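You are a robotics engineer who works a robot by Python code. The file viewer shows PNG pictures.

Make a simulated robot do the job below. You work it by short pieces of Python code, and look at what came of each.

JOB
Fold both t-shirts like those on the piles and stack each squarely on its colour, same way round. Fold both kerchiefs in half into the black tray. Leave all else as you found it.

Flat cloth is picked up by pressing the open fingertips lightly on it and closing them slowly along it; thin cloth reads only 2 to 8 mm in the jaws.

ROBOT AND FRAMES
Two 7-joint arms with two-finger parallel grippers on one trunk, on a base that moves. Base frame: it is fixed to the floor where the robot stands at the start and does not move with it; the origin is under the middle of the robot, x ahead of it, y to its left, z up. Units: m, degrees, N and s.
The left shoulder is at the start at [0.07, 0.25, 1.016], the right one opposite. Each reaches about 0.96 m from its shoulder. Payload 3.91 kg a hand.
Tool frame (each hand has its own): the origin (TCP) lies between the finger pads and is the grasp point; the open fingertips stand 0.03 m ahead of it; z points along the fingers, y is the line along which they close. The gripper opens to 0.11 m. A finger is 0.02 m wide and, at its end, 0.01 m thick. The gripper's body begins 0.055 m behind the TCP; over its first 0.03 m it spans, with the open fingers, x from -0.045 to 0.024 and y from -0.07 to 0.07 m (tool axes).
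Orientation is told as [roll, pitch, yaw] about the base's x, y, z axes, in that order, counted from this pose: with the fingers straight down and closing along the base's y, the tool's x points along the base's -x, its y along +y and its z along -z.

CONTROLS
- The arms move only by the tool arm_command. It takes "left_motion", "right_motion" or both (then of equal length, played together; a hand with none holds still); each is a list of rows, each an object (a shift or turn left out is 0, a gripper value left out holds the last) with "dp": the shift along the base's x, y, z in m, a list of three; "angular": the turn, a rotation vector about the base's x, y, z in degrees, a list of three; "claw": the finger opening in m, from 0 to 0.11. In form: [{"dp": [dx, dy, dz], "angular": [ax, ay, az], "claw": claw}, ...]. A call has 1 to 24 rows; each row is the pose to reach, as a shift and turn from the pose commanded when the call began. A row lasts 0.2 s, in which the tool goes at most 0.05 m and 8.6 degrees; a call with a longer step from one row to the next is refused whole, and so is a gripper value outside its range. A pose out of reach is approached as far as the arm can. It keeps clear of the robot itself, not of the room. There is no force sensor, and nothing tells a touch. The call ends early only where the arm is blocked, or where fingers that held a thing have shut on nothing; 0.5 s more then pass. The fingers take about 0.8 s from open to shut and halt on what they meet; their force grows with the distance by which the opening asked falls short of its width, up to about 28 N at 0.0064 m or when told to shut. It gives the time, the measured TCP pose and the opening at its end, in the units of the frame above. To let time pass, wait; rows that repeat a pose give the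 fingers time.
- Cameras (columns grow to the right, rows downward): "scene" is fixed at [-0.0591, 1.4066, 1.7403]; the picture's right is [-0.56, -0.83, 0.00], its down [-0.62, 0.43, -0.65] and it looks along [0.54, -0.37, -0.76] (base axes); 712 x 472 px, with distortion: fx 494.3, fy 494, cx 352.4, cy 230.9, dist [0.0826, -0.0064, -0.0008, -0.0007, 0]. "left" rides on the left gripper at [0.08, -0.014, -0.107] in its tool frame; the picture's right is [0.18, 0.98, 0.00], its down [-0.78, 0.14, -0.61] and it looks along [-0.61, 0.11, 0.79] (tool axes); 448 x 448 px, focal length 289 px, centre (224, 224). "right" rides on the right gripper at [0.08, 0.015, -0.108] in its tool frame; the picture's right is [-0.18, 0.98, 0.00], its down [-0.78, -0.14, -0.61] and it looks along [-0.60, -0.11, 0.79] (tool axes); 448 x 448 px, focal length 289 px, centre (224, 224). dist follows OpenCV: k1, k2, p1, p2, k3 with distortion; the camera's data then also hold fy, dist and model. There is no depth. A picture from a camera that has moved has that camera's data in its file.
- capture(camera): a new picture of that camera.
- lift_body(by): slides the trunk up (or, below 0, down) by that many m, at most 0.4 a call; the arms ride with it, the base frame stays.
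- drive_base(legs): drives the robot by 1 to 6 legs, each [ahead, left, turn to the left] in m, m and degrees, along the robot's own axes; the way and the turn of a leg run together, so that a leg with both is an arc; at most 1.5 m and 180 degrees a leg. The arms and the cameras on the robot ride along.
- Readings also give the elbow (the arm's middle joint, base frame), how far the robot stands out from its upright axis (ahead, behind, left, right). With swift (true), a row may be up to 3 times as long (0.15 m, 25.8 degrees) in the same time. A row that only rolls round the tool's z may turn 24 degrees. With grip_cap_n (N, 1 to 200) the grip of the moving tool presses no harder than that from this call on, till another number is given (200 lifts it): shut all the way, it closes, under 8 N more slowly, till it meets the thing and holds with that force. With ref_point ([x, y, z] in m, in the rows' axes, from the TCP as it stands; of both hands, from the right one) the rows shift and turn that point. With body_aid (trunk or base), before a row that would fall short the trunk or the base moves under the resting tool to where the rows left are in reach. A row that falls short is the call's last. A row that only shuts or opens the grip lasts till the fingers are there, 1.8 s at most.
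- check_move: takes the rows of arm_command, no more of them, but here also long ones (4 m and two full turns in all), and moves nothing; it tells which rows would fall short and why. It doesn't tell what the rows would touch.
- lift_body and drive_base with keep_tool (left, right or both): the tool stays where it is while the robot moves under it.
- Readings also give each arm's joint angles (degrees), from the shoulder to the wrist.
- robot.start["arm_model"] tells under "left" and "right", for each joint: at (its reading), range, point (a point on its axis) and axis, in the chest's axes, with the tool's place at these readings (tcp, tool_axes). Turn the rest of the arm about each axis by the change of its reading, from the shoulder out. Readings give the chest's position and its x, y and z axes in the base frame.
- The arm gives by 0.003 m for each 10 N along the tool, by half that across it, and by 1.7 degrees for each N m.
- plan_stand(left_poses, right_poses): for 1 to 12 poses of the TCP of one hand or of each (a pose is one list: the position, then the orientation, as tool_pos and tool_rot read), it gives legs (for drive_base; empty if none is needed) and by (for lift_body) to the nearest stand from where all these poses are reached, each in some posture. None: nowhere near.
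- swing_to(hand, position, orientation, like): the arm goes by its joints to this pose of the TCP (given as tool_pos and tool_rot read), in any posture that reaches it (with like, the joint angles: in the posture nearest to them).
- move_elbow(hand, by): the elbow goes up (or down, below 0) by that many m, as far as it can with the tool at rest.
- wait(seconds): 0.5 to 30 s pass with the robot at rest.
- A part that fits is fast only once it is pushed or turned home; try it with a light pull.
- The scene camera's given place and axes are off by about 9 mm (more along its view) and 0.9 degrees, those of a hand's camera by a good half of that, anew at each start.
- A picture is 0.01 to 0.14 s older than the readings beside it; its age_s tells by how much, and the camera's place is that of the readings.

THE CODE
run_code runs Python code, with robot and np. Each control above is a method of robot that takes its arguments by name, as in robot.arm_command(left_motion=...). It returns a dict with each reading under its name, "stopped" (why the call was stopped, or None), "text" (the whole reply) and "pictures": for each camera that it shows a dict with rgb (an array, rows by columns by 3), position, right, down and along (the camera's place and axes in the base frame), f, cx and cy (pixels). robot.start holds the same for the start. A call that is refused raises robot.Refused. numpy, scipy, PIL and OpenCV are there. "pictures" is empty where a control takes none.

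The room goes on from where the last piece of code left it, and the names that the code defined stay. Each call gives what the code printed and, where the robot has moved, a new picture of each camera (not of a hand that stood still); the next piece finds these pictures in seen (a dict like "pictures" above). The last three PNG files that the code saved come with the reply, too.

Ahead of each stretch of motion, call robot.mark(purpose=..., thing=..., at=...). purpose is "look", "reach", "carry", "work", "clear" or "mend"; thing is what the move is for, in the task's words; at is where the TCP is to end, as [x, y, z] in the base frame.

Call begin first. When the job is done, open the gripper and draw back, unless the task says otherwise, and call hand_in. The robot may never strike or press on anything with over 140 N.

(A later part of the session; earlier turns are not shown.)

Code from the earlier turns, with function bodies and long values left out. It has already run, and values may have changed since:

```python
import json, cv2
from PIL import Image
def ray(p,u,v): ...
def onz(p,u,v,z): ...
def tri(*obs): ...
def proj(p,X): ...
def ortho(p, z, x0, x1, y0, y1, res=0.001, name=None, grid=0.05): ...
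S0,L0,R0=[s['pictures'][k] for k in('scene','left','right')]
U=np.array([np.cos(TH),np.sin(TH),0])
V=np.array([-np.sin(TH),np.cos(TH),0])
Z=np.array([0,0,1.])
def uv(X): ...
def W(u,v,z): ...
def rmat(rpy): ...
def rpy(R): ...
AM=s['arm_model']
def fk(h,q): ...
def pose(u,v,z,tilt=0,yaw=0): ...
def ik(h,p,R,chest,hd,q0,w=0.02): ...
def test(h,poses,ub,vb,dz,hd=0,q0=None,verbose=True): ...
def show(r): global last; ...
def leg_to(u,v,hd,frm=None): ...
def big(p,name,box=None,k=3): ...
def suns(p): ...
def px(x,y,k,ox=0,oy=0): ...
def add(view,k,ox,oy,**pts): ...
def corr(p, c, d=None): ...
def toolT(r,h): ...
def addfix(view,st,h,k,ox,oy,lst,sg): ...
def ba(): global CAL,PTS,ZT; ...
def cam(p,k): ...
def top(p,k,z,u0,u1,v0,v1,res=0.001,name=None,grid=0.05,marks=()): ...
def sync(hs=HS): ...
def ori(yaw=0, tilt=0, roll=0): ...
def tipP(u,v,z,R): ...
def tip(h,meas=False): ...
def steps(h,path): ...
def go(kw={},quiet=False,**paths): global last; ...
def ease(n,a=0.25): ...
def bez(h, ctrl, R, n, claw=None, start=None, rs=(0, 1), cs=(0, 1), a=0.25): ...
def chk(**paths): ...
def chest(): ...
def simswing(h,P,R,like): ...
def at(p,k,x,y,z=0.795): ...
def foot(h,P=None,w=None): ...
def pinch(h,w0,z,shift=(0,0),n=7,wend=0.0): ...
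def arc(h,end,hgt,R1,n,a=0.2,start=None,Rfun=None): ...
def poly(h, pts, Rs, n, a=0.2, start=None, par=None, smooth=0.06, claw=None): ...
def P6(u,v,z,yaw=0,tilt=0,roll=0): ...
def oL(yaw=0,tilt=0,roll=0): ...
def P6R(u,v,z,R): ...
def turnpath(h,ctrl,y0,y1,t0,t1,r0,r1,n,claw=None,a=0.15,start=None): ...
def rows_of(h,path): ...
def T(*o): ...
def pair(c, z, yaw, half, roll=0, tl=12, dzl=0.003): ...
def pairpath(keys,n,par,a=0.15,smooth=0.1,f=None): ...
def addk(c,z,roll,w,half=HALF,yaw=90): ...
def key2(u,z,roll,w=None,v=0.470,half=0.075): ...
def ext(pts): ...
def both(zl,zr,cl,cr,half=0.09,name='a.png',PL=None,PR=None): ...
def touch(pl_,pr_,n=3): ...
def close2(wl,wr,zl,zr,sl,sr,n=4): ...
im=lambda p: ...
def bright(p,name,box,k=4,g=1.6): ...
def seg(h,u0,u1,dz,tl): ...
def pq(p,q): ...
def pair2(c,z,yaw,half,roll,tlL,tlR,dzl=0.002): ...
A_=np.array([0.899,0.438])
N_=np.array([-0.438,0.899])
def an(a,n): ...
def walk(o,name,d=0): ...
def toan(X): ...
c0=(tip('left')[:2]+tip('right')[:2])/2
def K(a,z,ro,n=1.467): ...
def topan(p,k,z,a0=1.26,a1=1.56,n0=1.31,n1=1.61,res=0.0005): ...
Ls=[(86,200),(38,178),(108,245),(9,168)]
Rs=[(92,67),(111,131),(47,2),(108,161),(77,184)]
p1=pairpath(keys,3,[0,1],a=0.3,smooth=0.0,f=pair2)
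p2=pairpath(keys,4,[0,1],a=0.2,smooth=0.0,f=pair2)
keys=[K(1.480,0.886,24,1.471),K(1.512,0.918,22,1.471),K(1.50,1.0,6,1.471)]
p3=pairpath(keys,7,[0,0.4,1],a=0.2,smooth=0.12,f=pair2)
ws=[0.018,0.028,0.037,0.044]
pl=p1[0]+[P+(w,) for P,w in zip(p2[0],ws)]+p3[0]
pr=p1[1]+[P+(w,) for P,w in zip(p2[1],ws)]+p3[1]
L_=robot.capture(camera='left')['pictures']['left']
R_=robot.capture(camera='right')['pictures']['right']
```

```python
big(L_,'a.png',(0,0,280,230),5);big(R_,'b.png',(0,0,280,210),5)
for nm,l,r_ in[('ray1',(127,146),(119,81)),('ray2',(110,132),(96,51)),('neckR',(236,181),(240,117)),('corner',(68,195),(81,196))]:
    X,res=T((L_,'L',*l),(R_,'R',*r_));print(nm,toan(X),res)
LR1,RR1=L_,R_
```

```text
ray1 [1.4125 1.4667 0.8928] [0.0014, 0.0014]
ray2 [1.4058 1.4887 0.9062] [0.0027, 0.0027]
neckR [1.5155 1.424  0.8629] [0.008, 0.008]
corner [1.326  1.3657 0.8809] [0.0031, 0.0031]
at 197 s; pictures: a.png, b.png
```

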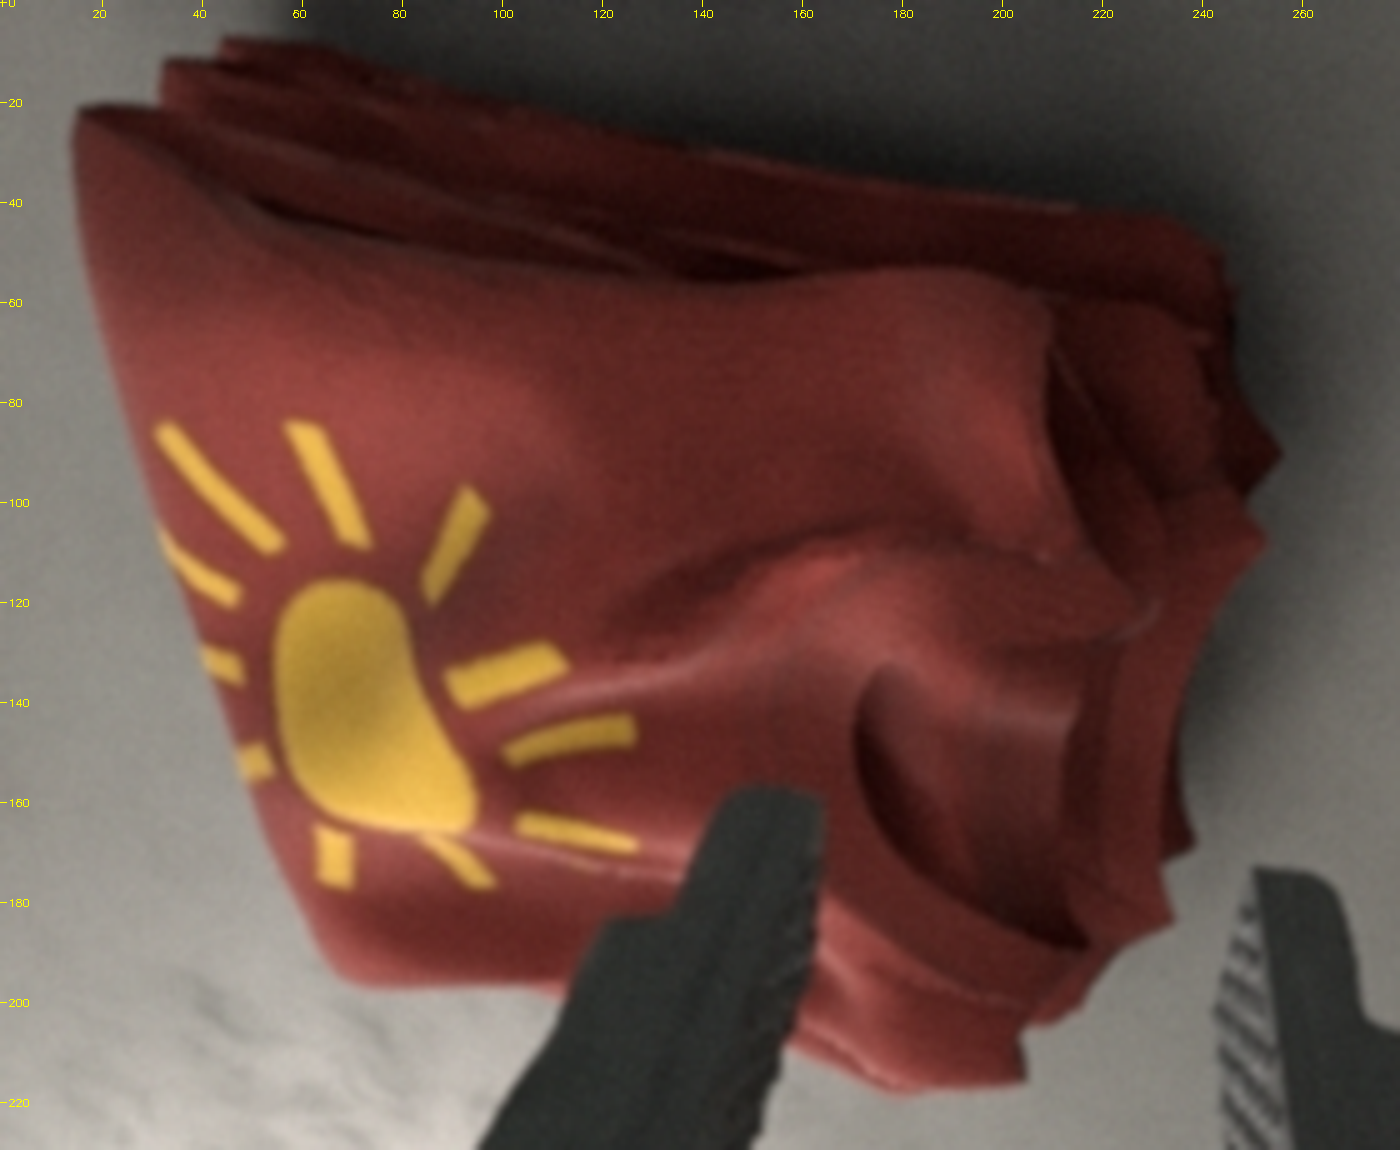

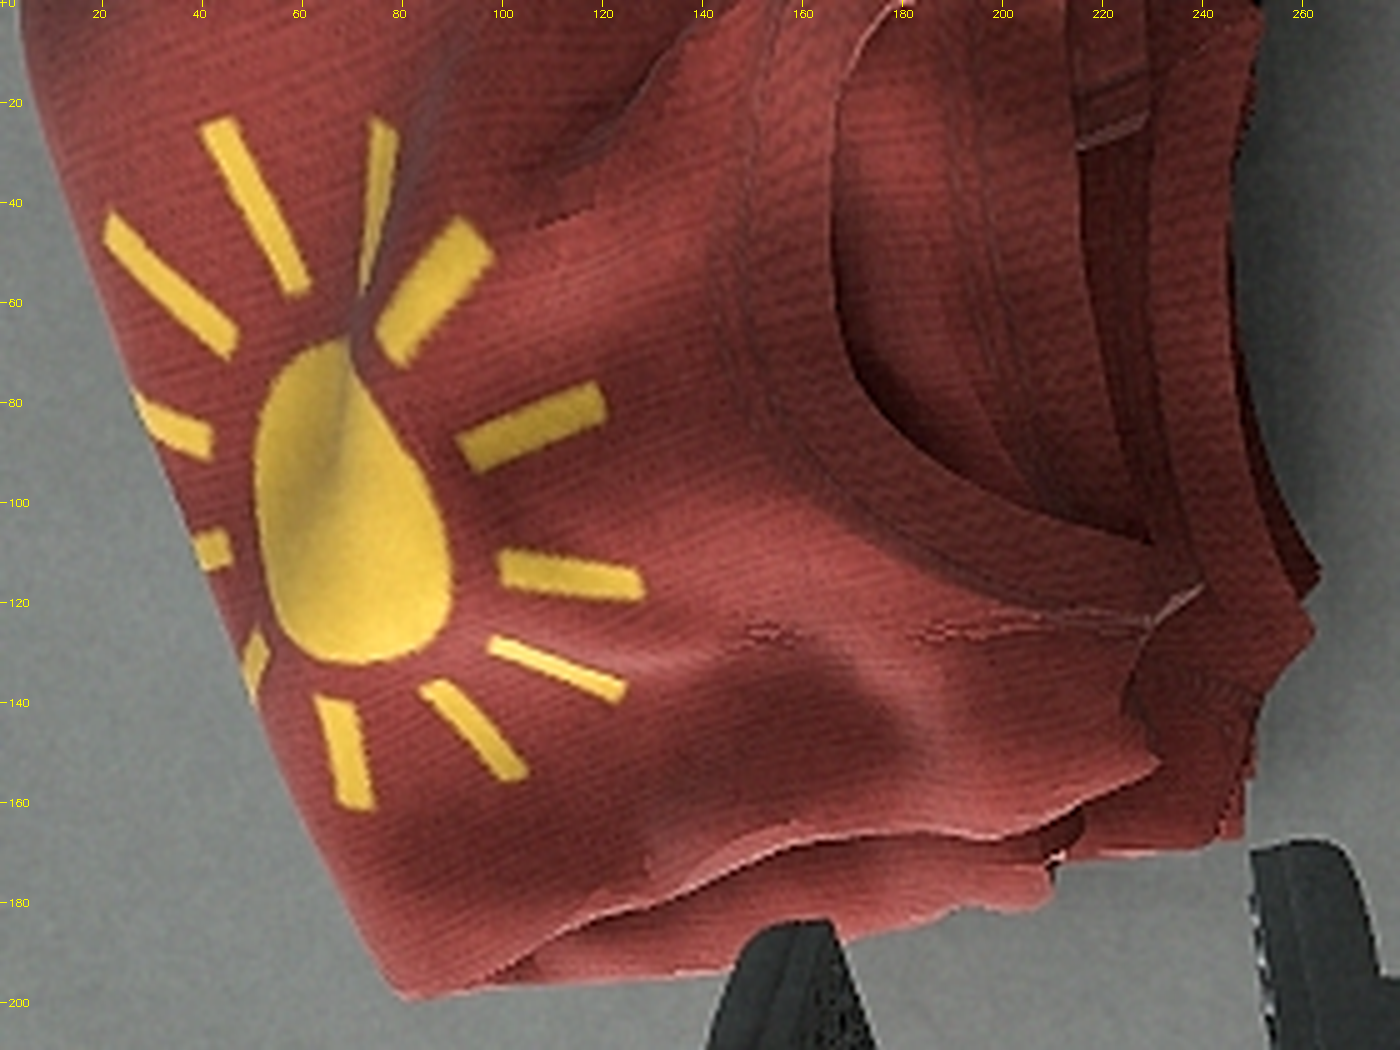

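```python
S=robot.capture(camera='scene')['pictures']['scene']
big(S,'a.png',(330,30,700,260),4)
top(S,'S',0.795,0.36,1.12,-0.12,0.70,0.0008,name='b.png',grid=0.05)
top(S,'S',0.0,-0.8,1.4,-1.6,0.8,0.003,name='c.png',grid=0.2)
```

```text
at 197 s; pictures: a.png, b.png, c.png
```

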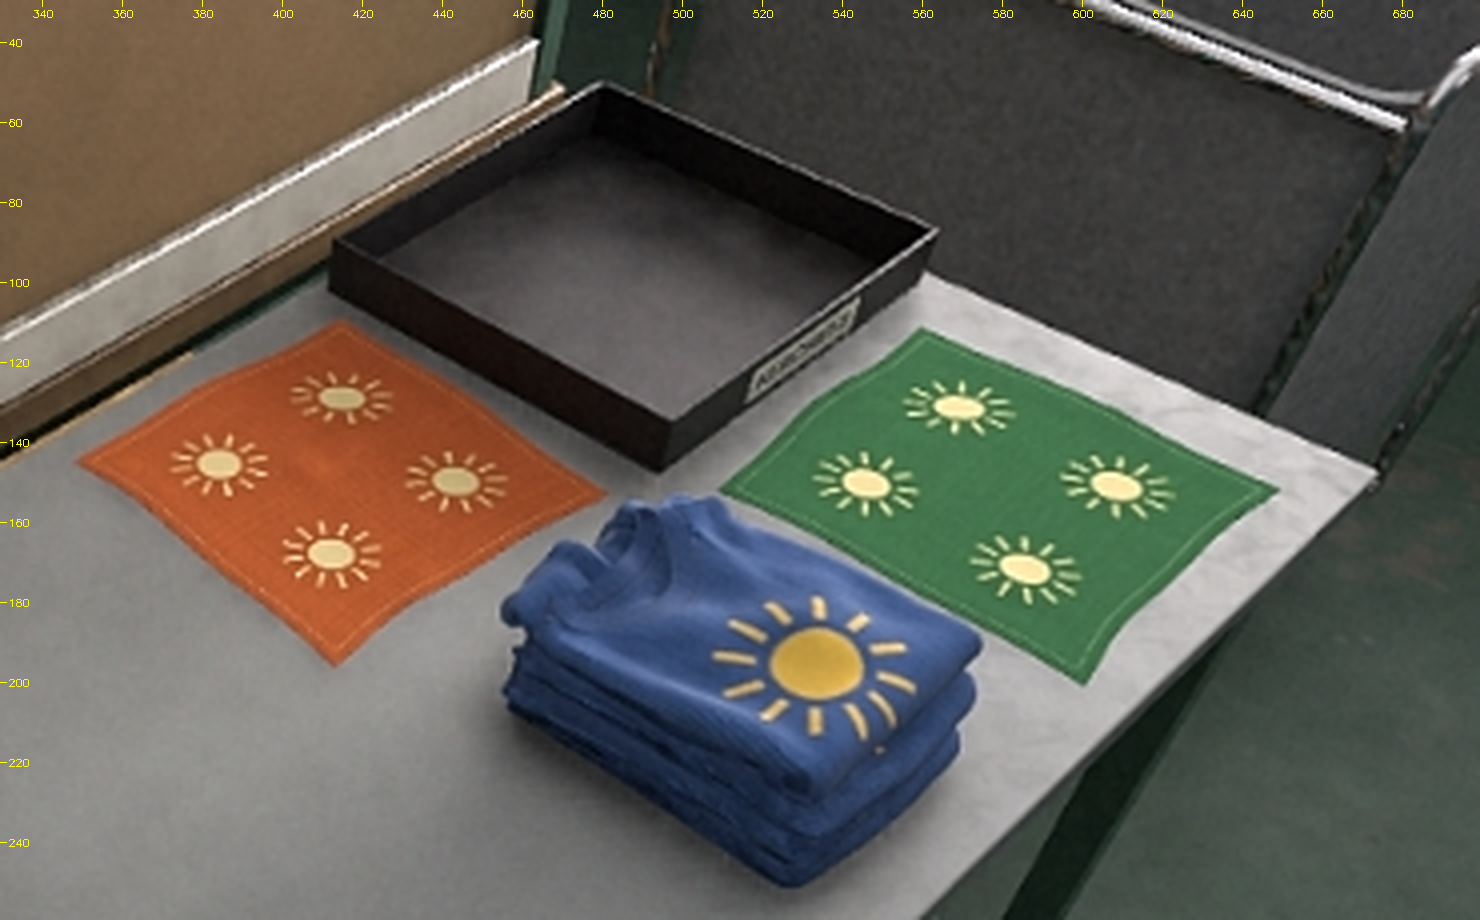

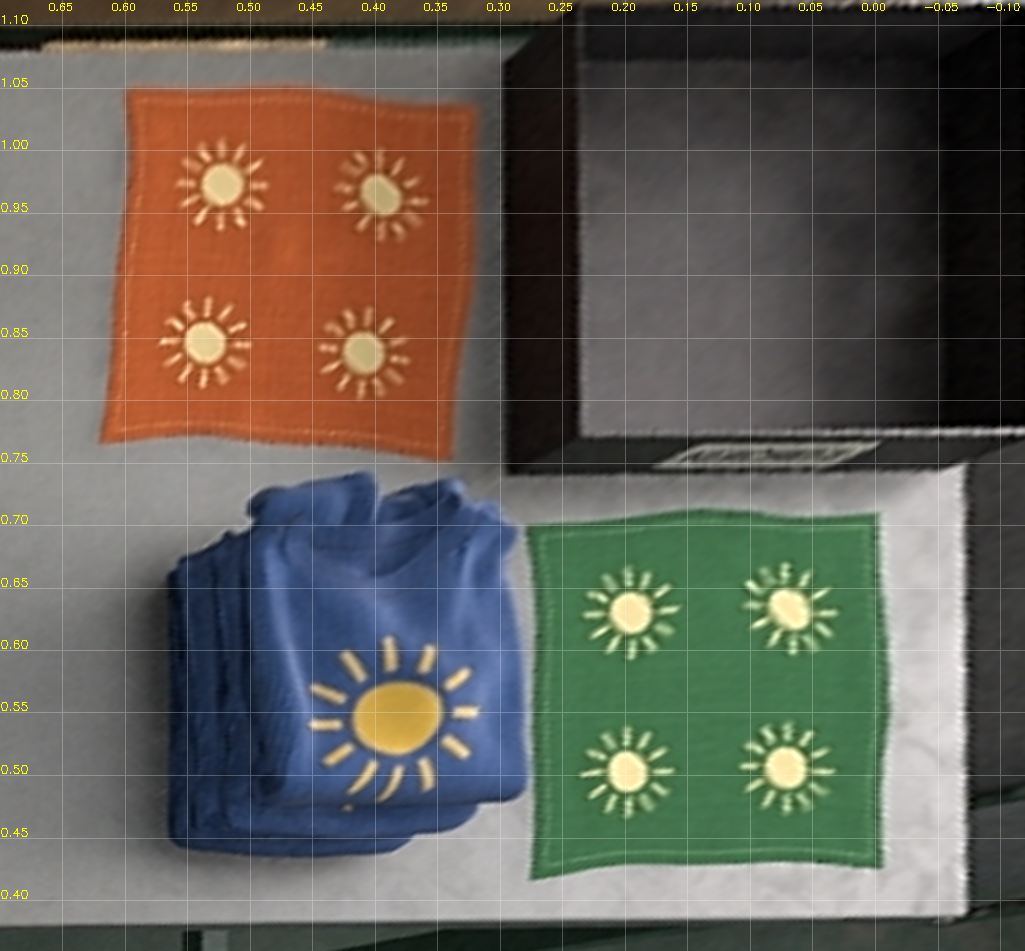

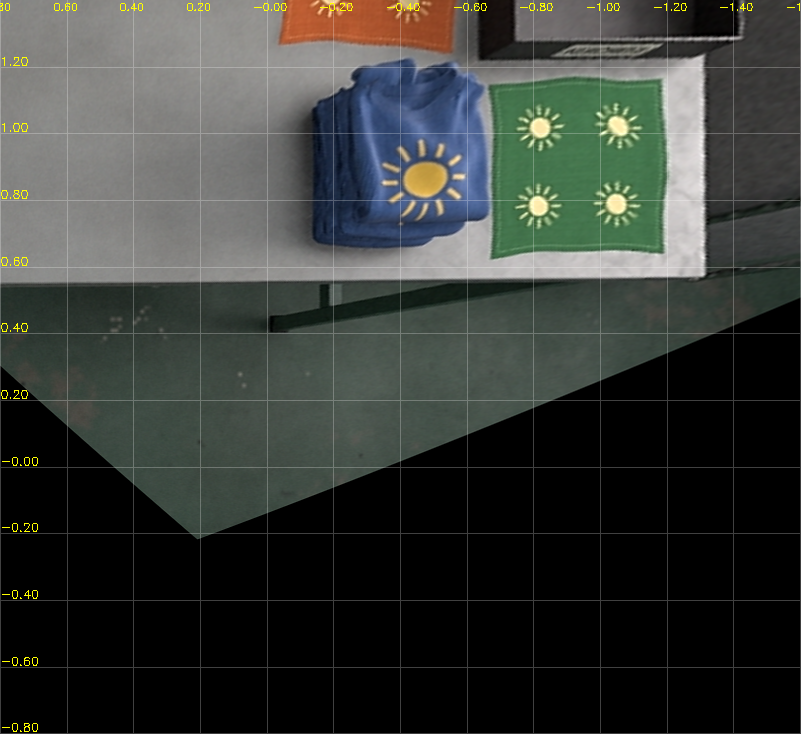

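```python
big(R0,'a.png',None,2);big(L0,'b.png',None,2);big(S,'c.png',(460,0,712,200),4)
```

```text
at 197 s; pictures: a.png, b.png, c.png
```

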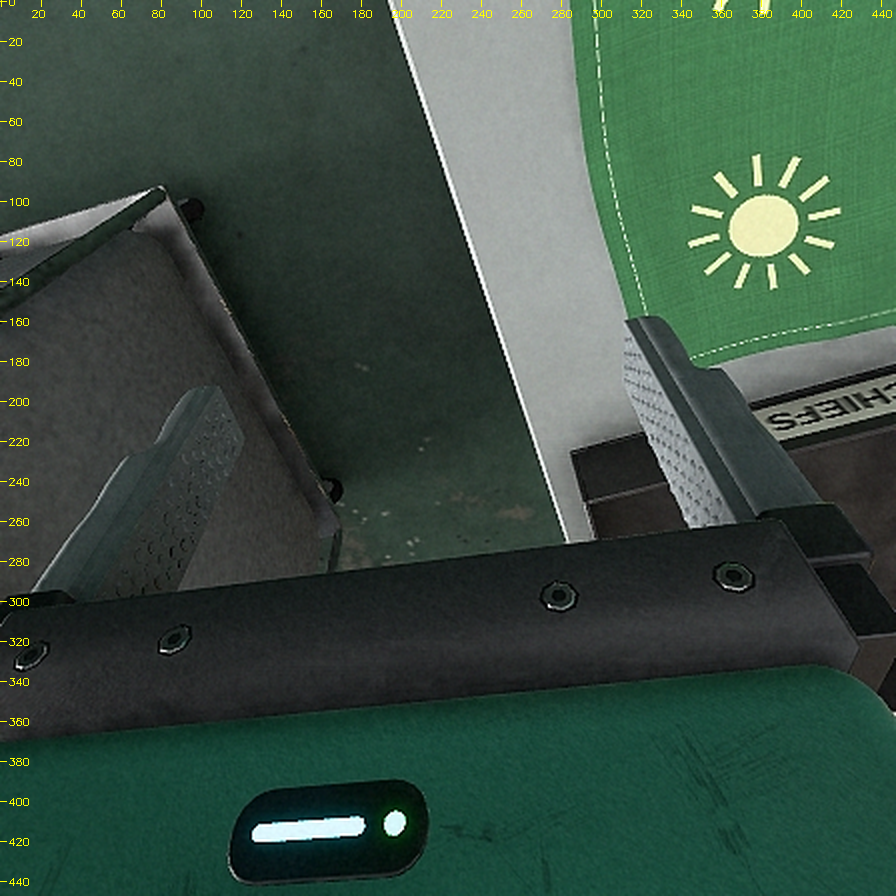

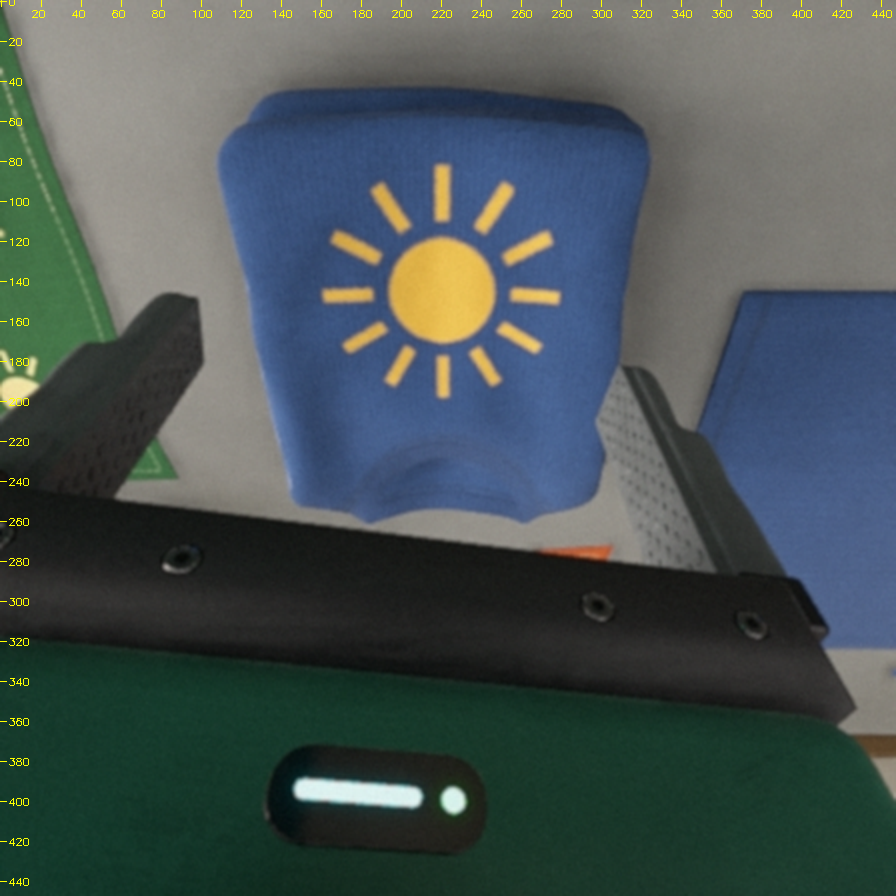

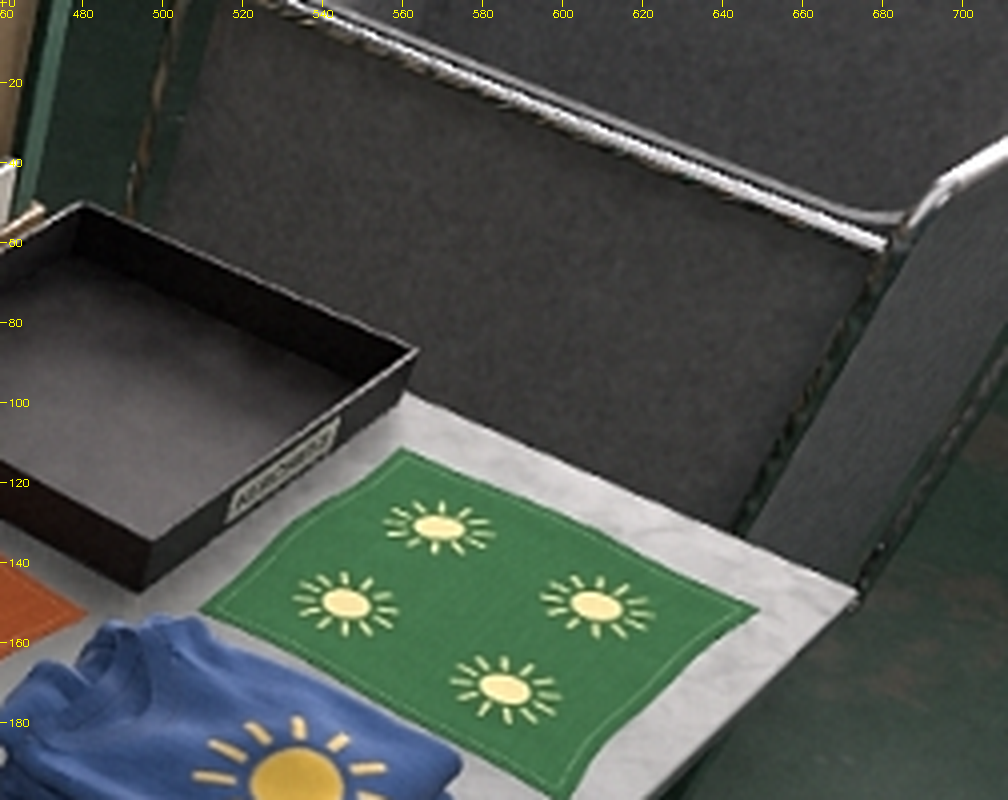

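```python
print('cart wheel',at(R0,'R',92,104,0.03),at(R0,'R',166,243,0.03),'corner low',at(R0,'R',82,93,0.1))
for z in(0.7,0.75,0.8,0.9): print('rim',z,at(S,'S',683,60,z))
print('tray base',at(S,'S',494,147),at(S,'S',412,102),at(S,'S',559,97.5),'floor far',at(S,'S',478,63,0.799))
for z in(0.84,0.845,0.85): print(z,[tuple(at(S,'S',x,y,z)[:2].round(3)) for x,y in[(497,134.5),(412,89.5),(480,50),(563.5,87)]])
print('tray R0',at(R0,'R',285,226,0.795),T((R0,'R',288,251),(S,'S',563.5,87)))
print('orange suns',[tuple(at(S,'S',x,y)[:2].round(3)) for x,y in[(414.5,128.7),(384,145.3),(412,167.7),(443,149.5)]])
print('green suns',[tuple(at(S,'S',x,y)[:2].round(3)) for x,y in[(569,131),(545.7,150),(585,171),(608,150.7)]], at(R0,'R',381,113))
```

```text
cart wheel [ 0.62   -0.5829  0.03  ] [ 1.2948 -0.6241  0.03  ] corner low [ 0.5725 -0.5585  0.1   ]
rim 0.7 [ 0.6262 -0.7529  0.7   ]
rim 0.75 [ 0.6042 -0.6492  0.75  ]
rim 0.8 [ 0.5823 -0.5455  0.8   ]
rim 0.9 [ 0.5383 -0.3381  0.9   ]
tray base [0.7438 0.291  0.795 ] [1.0692 0.2955 0.795 ] [ 0.7532 -0.0668  0.795 ] floor far [ 1.0659 -0.0457  0.799 ]
0.84 [(np.float64(0.745), np.float64(0.291)), (np.float64(1.074), np.float64(0.297)), (np.float64(1.075), np.float64(-0.056)), (np.float64(0.748), np.float64(-0.057))]
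0.845 [(np.float64(0.742), np.float64(0.297)), (np.float64(1.068), np.float64(0.303)), (np.float64(1.07), np.float64(-0.048)), (np.float64(0.744), np.float64(-0.049))]
0.85 [(np.float64(0.739), np.float64(0.304)), (np.float64(1.063), np.float64(0.309)), (np.float64(1.065), np.float64(-0.04)), (np.float64(0.741), np.float64(-0.041))]
tray R0 [ 0.7458 -0.0537  0.795 ] (array([ 0.7478, -0.0581,  0.8394]), [0.0002, 0.0002])
orange suns [(np.float64(0.966), np.float64(0.396)), (np.float64(0.974), np.float64(0.522)), (np.float64(0.848), np.float64(0.536)), (np.float64(0.84), np.float64(0.409))]
green suns [(np.float64(0.635), np.float64(0.067)), (np.float64(0.632), np.float64(0.195)), (np.float64(0.506), np.float64(0.197)), (np.float64(0.508), np.float64(0.071))] [0.6345 0.0673 0.795 ]
at 197 s; pictures: none, as the robot has not moved
```

```python
def KP(u,v,z,yaw,ro,tl=(0,0),half=0.129): return pair2((u,v),z,yaw,half,ro,tl[0],tl[1])
seqK=[KP(0.907,0.464,0.86,86.4,0),KP(0.907,0.464,0.797,86.4,0),KP(0.91,0.46,1.0,88,10),KP(1.03,0.12,1.0,90,28),KP(1.035,0.12,0.925,90,28),KP(0.93,0.12,0.81,90,30),KP(0.85,0.12,0.93,90,15),
 KP(0.57,0.131,0.86,91,0,(8,0)),KP(0.57,0.131,0.797,91,0,(8,0)),KP(0.58,0.131,1.0,90,0,(5,0)),KP(0.78,0.12,1.0,90,0),KP(0.89,0.12,0.81,90,0)]
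res=[]
for ub in(0.2,0.15):
  for vb in(0.28,0.32,0.36):
    for dz in(0.1,0.2):
        out=[]
        for i,h in enumerate(('left','right')):
            q=np.array(last[h+'_joint angles']);es=[]
            for P in seqK:
                q,e,ea,m,el=ik(h,P[i][0],P[i][1],W(ub,vb,1.016+dz),9,q);es.append((round(e*1000),round(m)))
            out.append(es)
        print(ub,vb,dz);print('   L',out[0]);print('   R',out[1])
```

```text
0.2 0.28 0.1
   L [(0, 33), (0, 35), (0, 17), (79, 4), (78, 4), (32, 4), (0, 21), (0, 25), (0, 27), (0, 27), (0, 30), (0, 27)]
   R [(0, 23), (0, 22), (0, 15), (57, 4), (56, 4), (6, 4), (0, 21), (0, 5), (0, 7), (0, 9), (0, 26), (0, 36)]
0.2 0.28 0.2
   L [(0, 38), (0, 41), (0, 23), (75, 4), (79, 4), (42, 4), (0, 25), (0, 29), (0, 32), (0, 25), (0, 34), (0, 25)]
   R [(0, 21), (0, 19), (0, 17), (53, 4), (57, 4), (17, 4), (0, 28), (0, 9), (0, 14), (0, 6), (0, 31), (0, 41)]
0.2 0.32 0.1
   L [(0, 33), (0, 35), (0, 18), (85, 4), (84, 4), (39, 4), (0, 20), (0, 26), (0, 26), (0, 31), (0, 29), (0, 22)]
   R [(0, 28), (0, 28), (0, 19), (58, 4), (57, 4), (8, 4), (0, 21), (0, 6), (0, 8), (0, 10), (0, 25), (0, 36)]
0.2 0.32 0.2
   L [(0, 38), (0, 40), (0, 23), (82, 4), (86, 4), (49, 4), (0, 19), (0, 26), (0, 27), (0, 29), (0, 30), (0, 19)]
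   R [(0, 27), (0, 25), (0, 23), (54, 4), (58, 4), (19, 4), (0, 27), (0, 10), (0, 15), (0, 7), (0, 30), (0, 42)]
0.2 0.36 0.1
   L [(0, 33), (0, 35), (0, 18), (93, 4), (92, 4), (48, 1), (0, 13), (0, 21), (0, 21), (0, 25), (0, 24), (0, 15)]
   R [(0, 33), (0, 33), (0, 20), (60, 4), (60, 4), (11, 4), (0, 20), (0, 8), (0, 10), (0, 11), (0, 24), (0, 36)]
0.2 0.36 0.2
   L [(0, 38), (0, 40), (0, 23), (89, 4), (94, 4), (57, 2), (0, 13), (0, 21), (0, 22), (0, 24), (0, 24), (0, 12)]
   R [(0, 32), (0, 30), (0, 25), (57, 4), (61, 4), (21, 4), (0, 26), (0, 12), (0, 17), (0, 9), (0, 29), (0, 42)]
0.15 0.28 0.1
   L [(0, 32), (0, 34), (0, 14), (103, 4), (103, 4), (57, 4), (0, 16), (0, 32), (0, 33), (0, 31), (0, 29), (0, 21)]
   R [(0, 15), (0, 13), (12, 3), (83, 4), (82, 4), (33, 4), (0, 19), (0, 13), (0, 15), (0, 17), (0, 26), (0, 36)]
0.15 0.28 0.2
   L [(0, 38), (0, 40), (0, 20), (100, 4), (105, 4), (66, 4), (0, 17), (0, 33), (0, 33), (0, 32), (0, 33), (0, 16)]
   R [(0, 11), (2, 3), (8, 3), (79, 4), (83, 4), (43, 4), (41, 0), (0, 17), (0, 22), (0, 14), (0, 31), (0, 41)]
0.15 0.32 0.1
   L [(0, 32), (0, 35), (0, 14), (109, 4), (109, 4), (64, 4), (0, 10), (0, 28), (0, 28), (0, 31), (0, 26), (0, 14)]
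   R [(0, 22), (0, 20), (4, 4), (84, 4), (83, 4), (35, 4), (0, 19), (0, 14), (0, 16), (0, 18), (0, 25), (0, 35)]
0.15 0.32 0.2
   L [(0, 38), (0, 40), (0, 20), (107, 4), (111, 4), (73, 4), (0, 9), (0, 27), (0, 28), (0, 31), (0, 27), (0, 6)]
   R [(0, 19), (0, 15), (1, 5), (80, 4), (84, 4), (44, 4), (0, 24), (0, 18), (0, 23), (0, 15), (0, 30), (0, 41)]
0.15 0.36 0.1
   L [(0, 32), (0, 35), (0, 14), (116, 4), (116, 4), (71, 3), (4, 0), (0, 20), (0, 22), (0, 26), (0, 21), (0, 3)]
   R [(0, 27), (0, 26), (0, 12), (86, 4), (85, 4), (37, 4), (0, 18), (0, 16), (0, 18), (0, 19), (0, 24), (0, 35)]
0.15 0.36 0.2
   L [(0, 37), (0, 40), (0, 19), (114, 4), (119, 4), (81, 3), (6, 0), (0, 22), (0, 23), (0, 25), (0, 22), (8, 0)]
   R [(0, 25), (0, 22), (0, 18), (82, 4), (87, 4), (47, 4), (0, 23), (0, 20), (0, 24), (0, 17), (0, 30), (0, 41)]
at 197 s; pictures: none, as the robot has not moved
```

```python
seqK=[KP(0.907,0.464,0.86,86.4,0),KP(0.907,0.464,0.797,86.4,0),KP(0.91,0.46,1.0,88,-10),KP(1.03,0.12,1.0,90,-25),KP(1.035,0.12,0.925,90,-25),KP(0.93,0.12,0.81,90,-35),KP(0.85,0.12,0.93,90,-15),
 KP(0.57,0.131,0.86,91,0,(8,0)),KP(0.57,0.131,0.797,91,0,(8,0)),KP(0.58,0.131,1.0,90,0,(5,0)),KP(0.78,0.12,1.0,90,0),KP(0.89,0.12,0.81,90,15)]
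for ub in(0.2,0.17):
  for vb in(0.28,0.31):
    for dz in(0.2,):
        out=[]
        for i,h in enumerate(('left','right')):
            q=np.array(last[h+'_joint angles']);es=[]
            for P in seqK:
                q,e,ea,m,el=ik(h,P[i][0],P[i][1],W(ub,vb,1.016+dz),9,q);es.append((round(e*1000),round(m)))
                if ub==0.2 and vb==0.31: print(h,q.round(),uv(el).round(2))
            out.append(es)
        print(ub,vb,dz);print('   L',out[0]);print('   R',out[1])
print(AM['left']['range'],AM['right']['range'])
print(last['text'])
```

```text
0.2 0.28 0.2
   L [(0, 38), (0, 41), (0, 35), (0, 22), (0, 20), (0, 32), (0, 35), (0, 29), (0, 32), (0, 25), (0, 34), (0, 14)]
   R [(0, 21), (0, 19), (0, 27), (0, 49), (0, 54), (0, 29), (0, 42), (0, 9), (0, 14), (0, 6), (0, 31), (0, 30)]
left [ 82.  35. -97.  67.  89. -77. -61.] [0.6  0.77 1.17]
left [ 74.  33. -91.  63.  82. -75. -63.] [0.6  0.76 1.12]
left [ 93.  42. -95.  81.  87. -80. -52.] [0.58 0.81 1.23]
left [ 88.  -6. -90.  39.  70. -72. -42.] [0.66 0.5  1.21]
left [ 81.  -8. -87.  34.  64. -67. -43.] [0.66 0.48 1.16]
left [ 66.   5. -88.  68.  34. -69. -16.] [0.63 0.57 1.05]
left [ 85.   8. -93.  80.  71. -81. -16.] [0.66 0.59 1.18]
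left [  85.    5. -107.  112.   81.  -83.   19.] [0.66 0.57 1.18]
left [  76.    5. -109.  107.   73.  -83.   17.] [0.65 0.58 1.12]
left [ 104.    8. -101.  115.  100.  -80.   15.] [0.65 0.59 1.31]
left [  99.    8. -101.   84.  100.  -81.  -16.] [0.66 0.6  1.27]
left [ 74. -20. -90.   8.  90. -89. -62.] [0.62 0.41 1.12]
right [ 81.   3. -98.  54. -92.  79. -34.] [0.66 0.06 1.15]
right [ 75.   1. -96.  49. -98.  76. -37.] [0.65 0.07 1.11]
right [ 95.   8. -99.  68. -91.  80. -27.] [0.66 0.02 1.25]
right [  90.   36.  -92.   64. -102.   66.  -59.] [ 0.6  -0.16  1.21]
right [  83.   35.  -91.   61. -105.   61.  -60.] [ 0.6  -0.15  1.17]
right [  71.   48.  -96.   87. -134.   47.  -31.] [ 0.53 -0.23  1.12]
right [  83.   54.  -92.   98. -106.   73.  -43.] [ 0.52 -0.25  1.19]
right [  69.   72.  -93.  134. -111.   78.  -26.] [ 0.4  -0.32  1.16]
right [  58.   69.  -91.  129. -119.   74.  -27.] [ 0.4  -0.31  1.13]
right [ 97.  74. -97. 137. -89.  89. -26.] [ 0.4  -0.32  1.23]
right [  99.   55. -102.  102.  -86.   85.  -44.] [ 0.51 -0.26  1.25]
right [  79.   30. -101.   52.  -82.   85.  -69.] [ 0.62 -0.12  1.14]
0.2 0.31 0.2
   L [(0, 38), (0, 40), (0, 35), (0, 17), (0, 15), (0, 28), (0, 31), (0, 28), (0, 28), (0, 29), (0, 31), (0, 3)]
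   R [(0, 26), (0, 24), (0, 31), (0, 49), (0, 54), (0, 30), (0, 42), (0, 10), (0, 15), (0, 7), (0, 30), (0, 30)]
0.17 0.28 0.2
   L [(0, 38), (0, 40), (0, 35), (0, 16), (0, 12), (0, 29), (0, 33), (0, 32), (0, 32), (0, 29), (0, 33), (8, 4)]
   R [(0, 16), (0, 13), (0, 24), (0, 49), (0, 49), (0, 32), (0, 42), (0, 14), (0, 19), (0, 11), (0, 31), (0, 29)]
0.17 0.31 0.2
   L [(0, 38), (0, 40), (0, 35), (0, 9), (3, 3), (0, 25), (0, 29), (0, 29), (0, 29), (0, 32), (0, 30), (14, 3)]
   R [(0, 21), (0, 18), (0, 28), (0, 50), (0, 48), (0, 34), (0, 43), (0, 15), (0, 19), (0, 12), (0, 30), (0, 29)]
[[-66.0, 170.0], [-23.0, 147.0], [-147.0, 147.0], [2.0, 144.0], [-164.0, 164.0], [-115.0, 115.0], [-172.0, 172.0]] [[-66.0, 170.0], [-23.0, 147.0], [-147.0, 147.0], [2.0, 144.0], [-164.0, 164.0], [-115.0, 115.0], [-172.0, 172.0]]
t: 196.6
left_tool_pos: [0.3457, 2.1268, 1.0312]
left_tool_rot: [-6.1, -11.1, -54.9]
left_gripper_width: 0.0439
left_joint angles: [102.0, 22.2, -108.7, 77.3, 116.0, -74.2, -41.9]
left_elbow: [-0.018, 2.249, 1.286]
right_tool_pos: [0.4313, 2.0065, 1.0291]
right_tool_rot: [-6.2, 10.8, -55.0]
right_gripper_width: 0.0445
right_joint angles: [92.5, 24.0, -93.4, 77.4, -76.0, 83.1, -37.8]
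right_elbow: [0.4359, 1.616, 1.23]
left joints allow a turn about the tool's z of: [130.0, -230.0]
right joints allow a turn about the tool's z of: [230.0, -130.0]
trunk travel left (down, up): [-0.65, 0.29]
robot x, y, heading: [-0.1528, 1.6811, 35.2]
stands out: [0.75, 0.29, 0.47, 0.47]
chest position: [-0.1492, 1.6837, 1.2142]
chest axes: [[0.8144, 0.5802, -0.005], [-0.5802, 0.8144, -0.0001], [0.004, 0.0029, 1.0]]
at 197 s; pictures: none, as the robot has not moved
```

```python
l1=leg_to(0.125,1.27,0);b1=list(W(0.125,1.27,0)[:2])+[9.0]
l2=leg_to(0.195,0.295,0,frm=b1);print(l1,l2)
robot.mark(purpose='reach',thing='orange kerchief',at=list(W(0.907,0.464,0.83)))
r=robot.drive_base(legs=[l1,l2]);show(r);sync();print(tip('left'),tip('right'))
L_=robot.capture(camera='left')['pictures']['left'];R_=robot.capture(camera='right')['pictures']['right']
a=top(L_,'L',0.795,0.70,1.10,-0.08,0.66,0.001,grid=0.05);b=top(R_,'R',0.795,0.70,1.10,-0.08,0.66,0.001,grid=0.05)
Image.fromarray(np.vstack([a,b])).save('c.png')
```

```text
[-0.08201557835466726, -0.41001927812431893, -26.200000000000003] [0.07000000000000003, -0.9750000000000001, 0.0]
t 204.2 stopped None
  left [0.8624 0.3424 1.0313] [-6.1, -11.1, -82.2] w 0.0439 [102.0, 22.2, -108.7, 77.3, 116.0, -74.2, -41.9]
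  right [0.8597 0.1944 1.0292] [-6.0, 11.1, -82.2] w 0.0445 [92.4, 24.2, -93.3, 77.7, -76.1, 82.8, -37.8]
  base [0.1957 0.2776] 7.7 chest z 1.2142
[0.8591 0.3367 1.002 ] [0.8567 0.2002 0.9999]
at 204 s; pictures: scene, right, left, c.png
```

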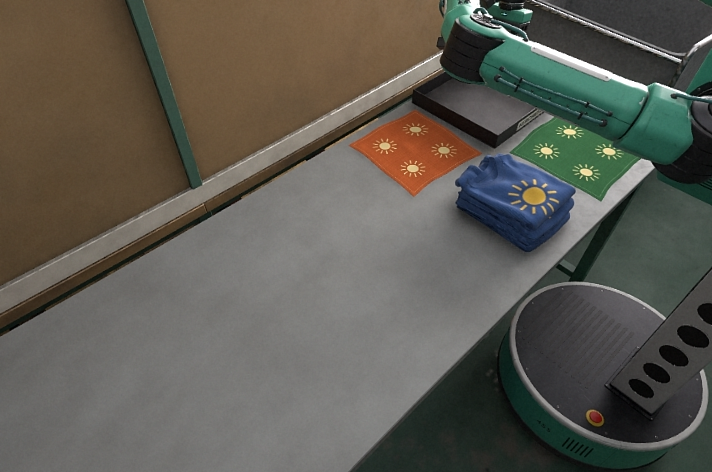

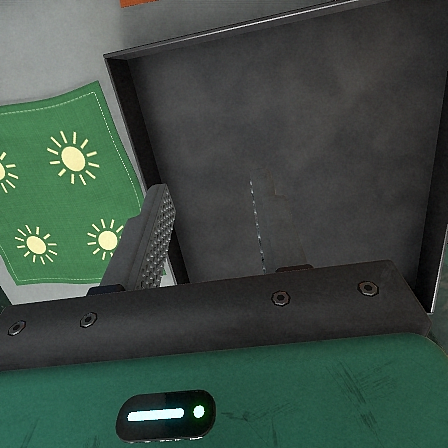

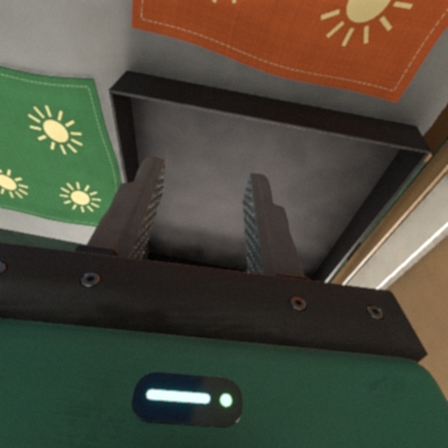

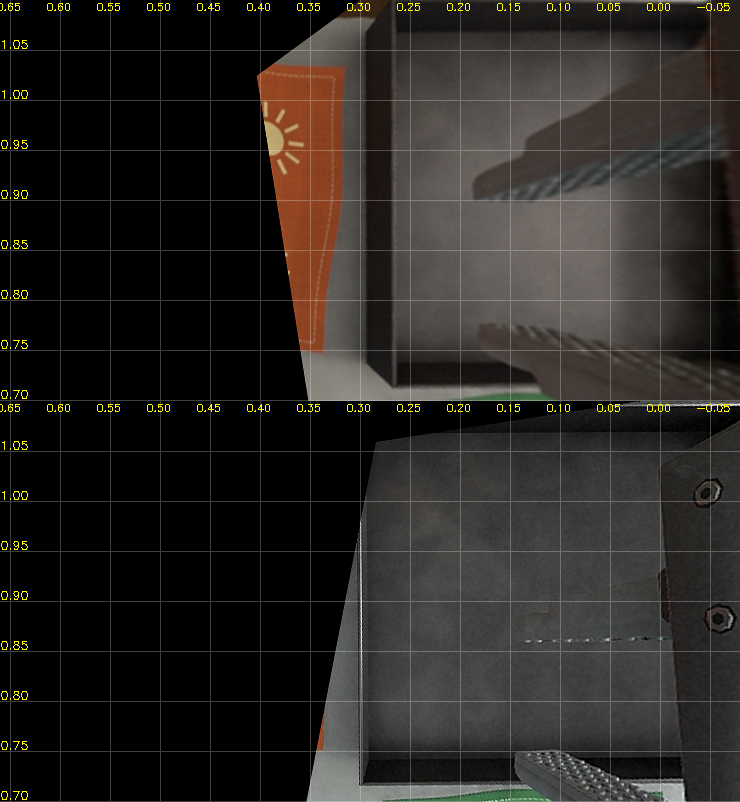

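```python
RK=oL(86.5,0,0)
pl=bez('left',[(0.89,0.52,0.99),(0.907,0.592,0.93),(0.907,0.592,0.835)],RK,10,claw=0.046)
pr=bez('right',[(0.875,0.30,0.99),(0.891,0.337,0.94),(0.891,0.334,0.835)],RK,10,claw=0.046)
if chk(left=pl,right=pr):
    r=go(left=pl,right=pr)
    L_,R_=both(0.795,0.795,(0.907,0.56),(0.891,0.33),half=0.16)
```

```text
left 10 max step [0.045 1.702]
right 10 max step [0.033 1.723]
   every row is in reach
t 207.4 left tip [0.907  0.5916 0.8352] off [ 0.  -0.4  0.2] rot [0.0, -0.1, -84.5] w 0.0466 [91.5, 36.5, -118.5, 69.6, 101.4, -64.5, -62.4]
t 207.4 right tip [0.8907 0.3336 0.8358] off [-0.3 -0.4  0.8] rot [-0.2, 0.1, -84.4] w 0.0445 [82.1, -2.2, -103.3, 51.2, -88.0, 74.7, -33.4]
at 207 s; pictures: scene, right, left, a.png
```

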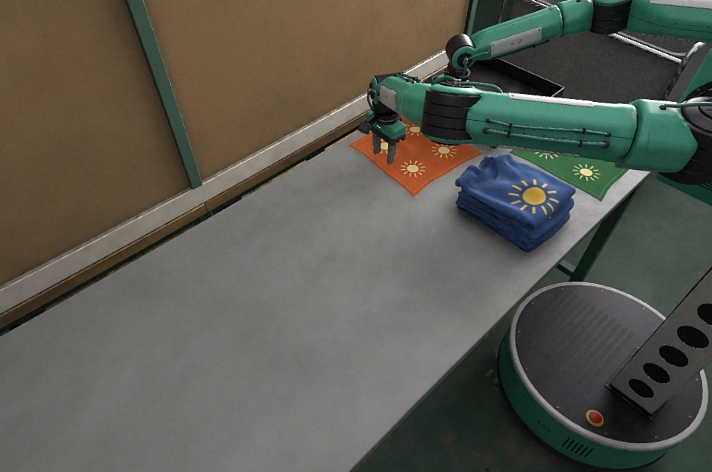

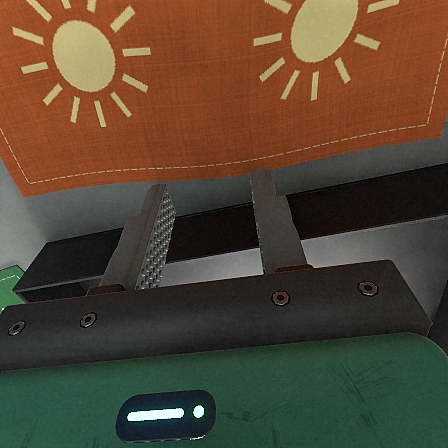

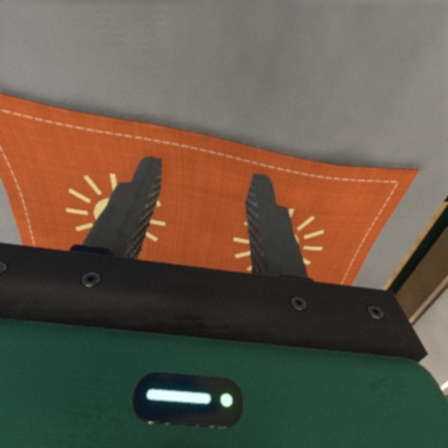

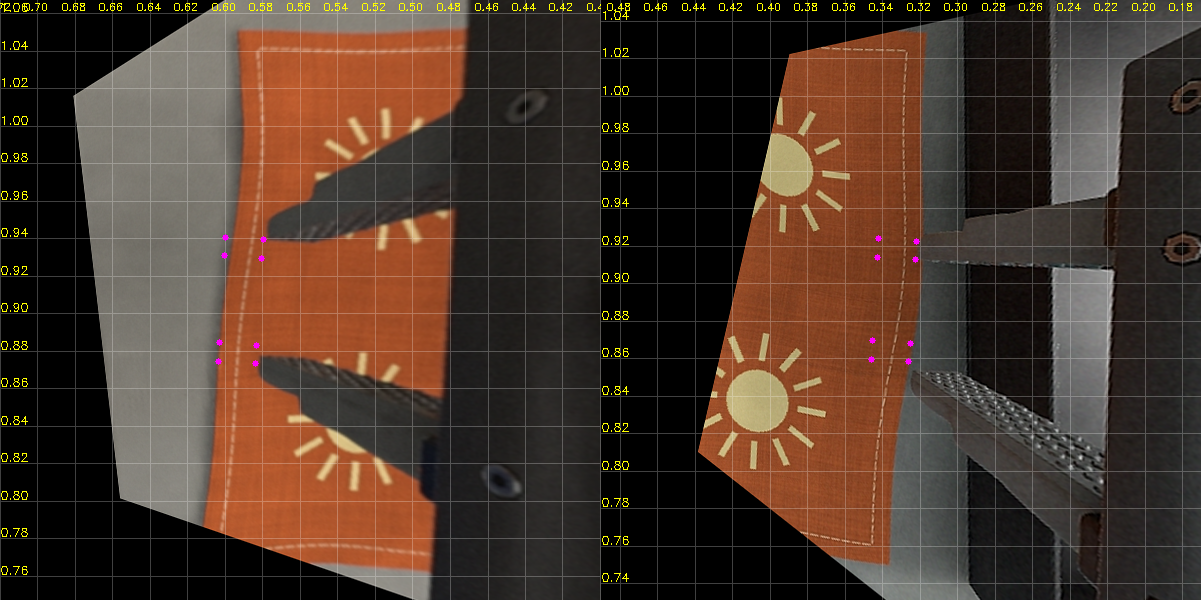

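```python
print(touch((0.909,0.585,0.7975),(0.892,0.3355,0.795),n=3))
L_,R_=both(0.795,0.795,(0.907,0.57),(0.891,0.33),half=0.08)
```

```text
t 208.8 left tip [0.9091 0.5839 0.802 ] off [ 0.1 -1.1  4.5] rot [0.1, -0.2, -84.5] w 0.0456 [87.5, 34.5, -117.6, 66.3, 100.5, -62.5, -62.9]
t 208.8 right tip [0.8917 0.3353 0.7982] off [-0.3 -0.2  3.2] rot [0.0, 0.0, -84.4] w 0.0445 [78.6, -4.5, -104.3, 46.1, -89.1, 72.4, -35.6]
(np.float64(0.802), np.float64(0.7982))
at 209 s; pictures: scene, right, left, a.png
```

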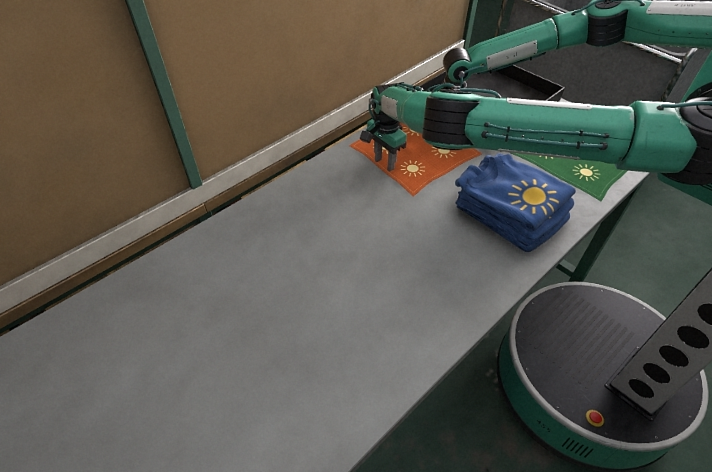

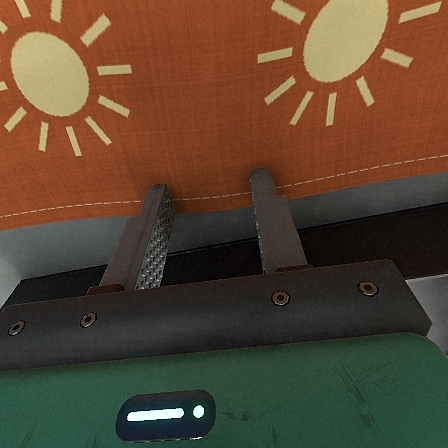

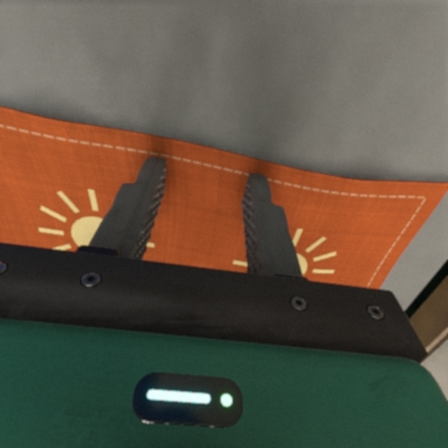

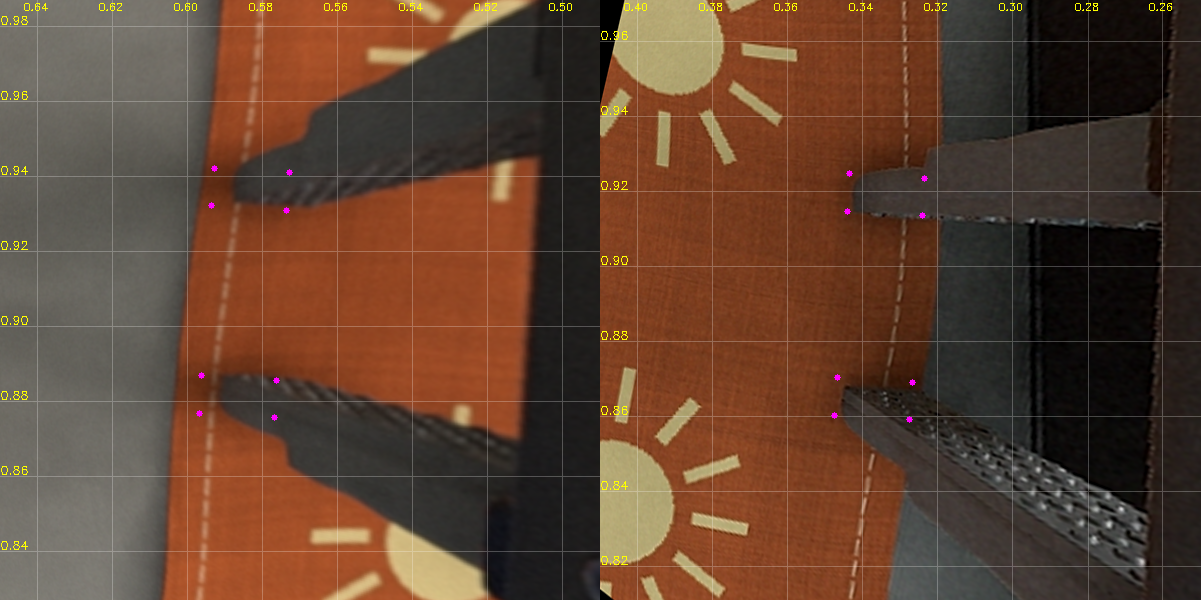

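```python
r=close2(0.045,0.045,0.7985,0.795,(0,0),(0,0),n=4)
L_,R_=both(0.795,0.795,(0.907,0.56),(0.891,0.33),half=0.16)
```

```text
t 215.4 left tip [0.909  0.5842 0.802 ] off [ 0.  -0.8  3.5] rot [0.3, 0.0, -84.5] w 0.0031 [87.6, 34.6, -117.6, 66.6, 100.1, -62.3, -62.6]
t 215.4 right tip [0.891  0.3358 0.7983] off [-1.   0.3  3.3] rot [0.1, 0.1, -84.3] w 0.0027 [78.7, -4.3, -104.4, 46.6, -89.2, 72.2, -35.4]
at 215 s; pictures: scene, right, left, a.png
```

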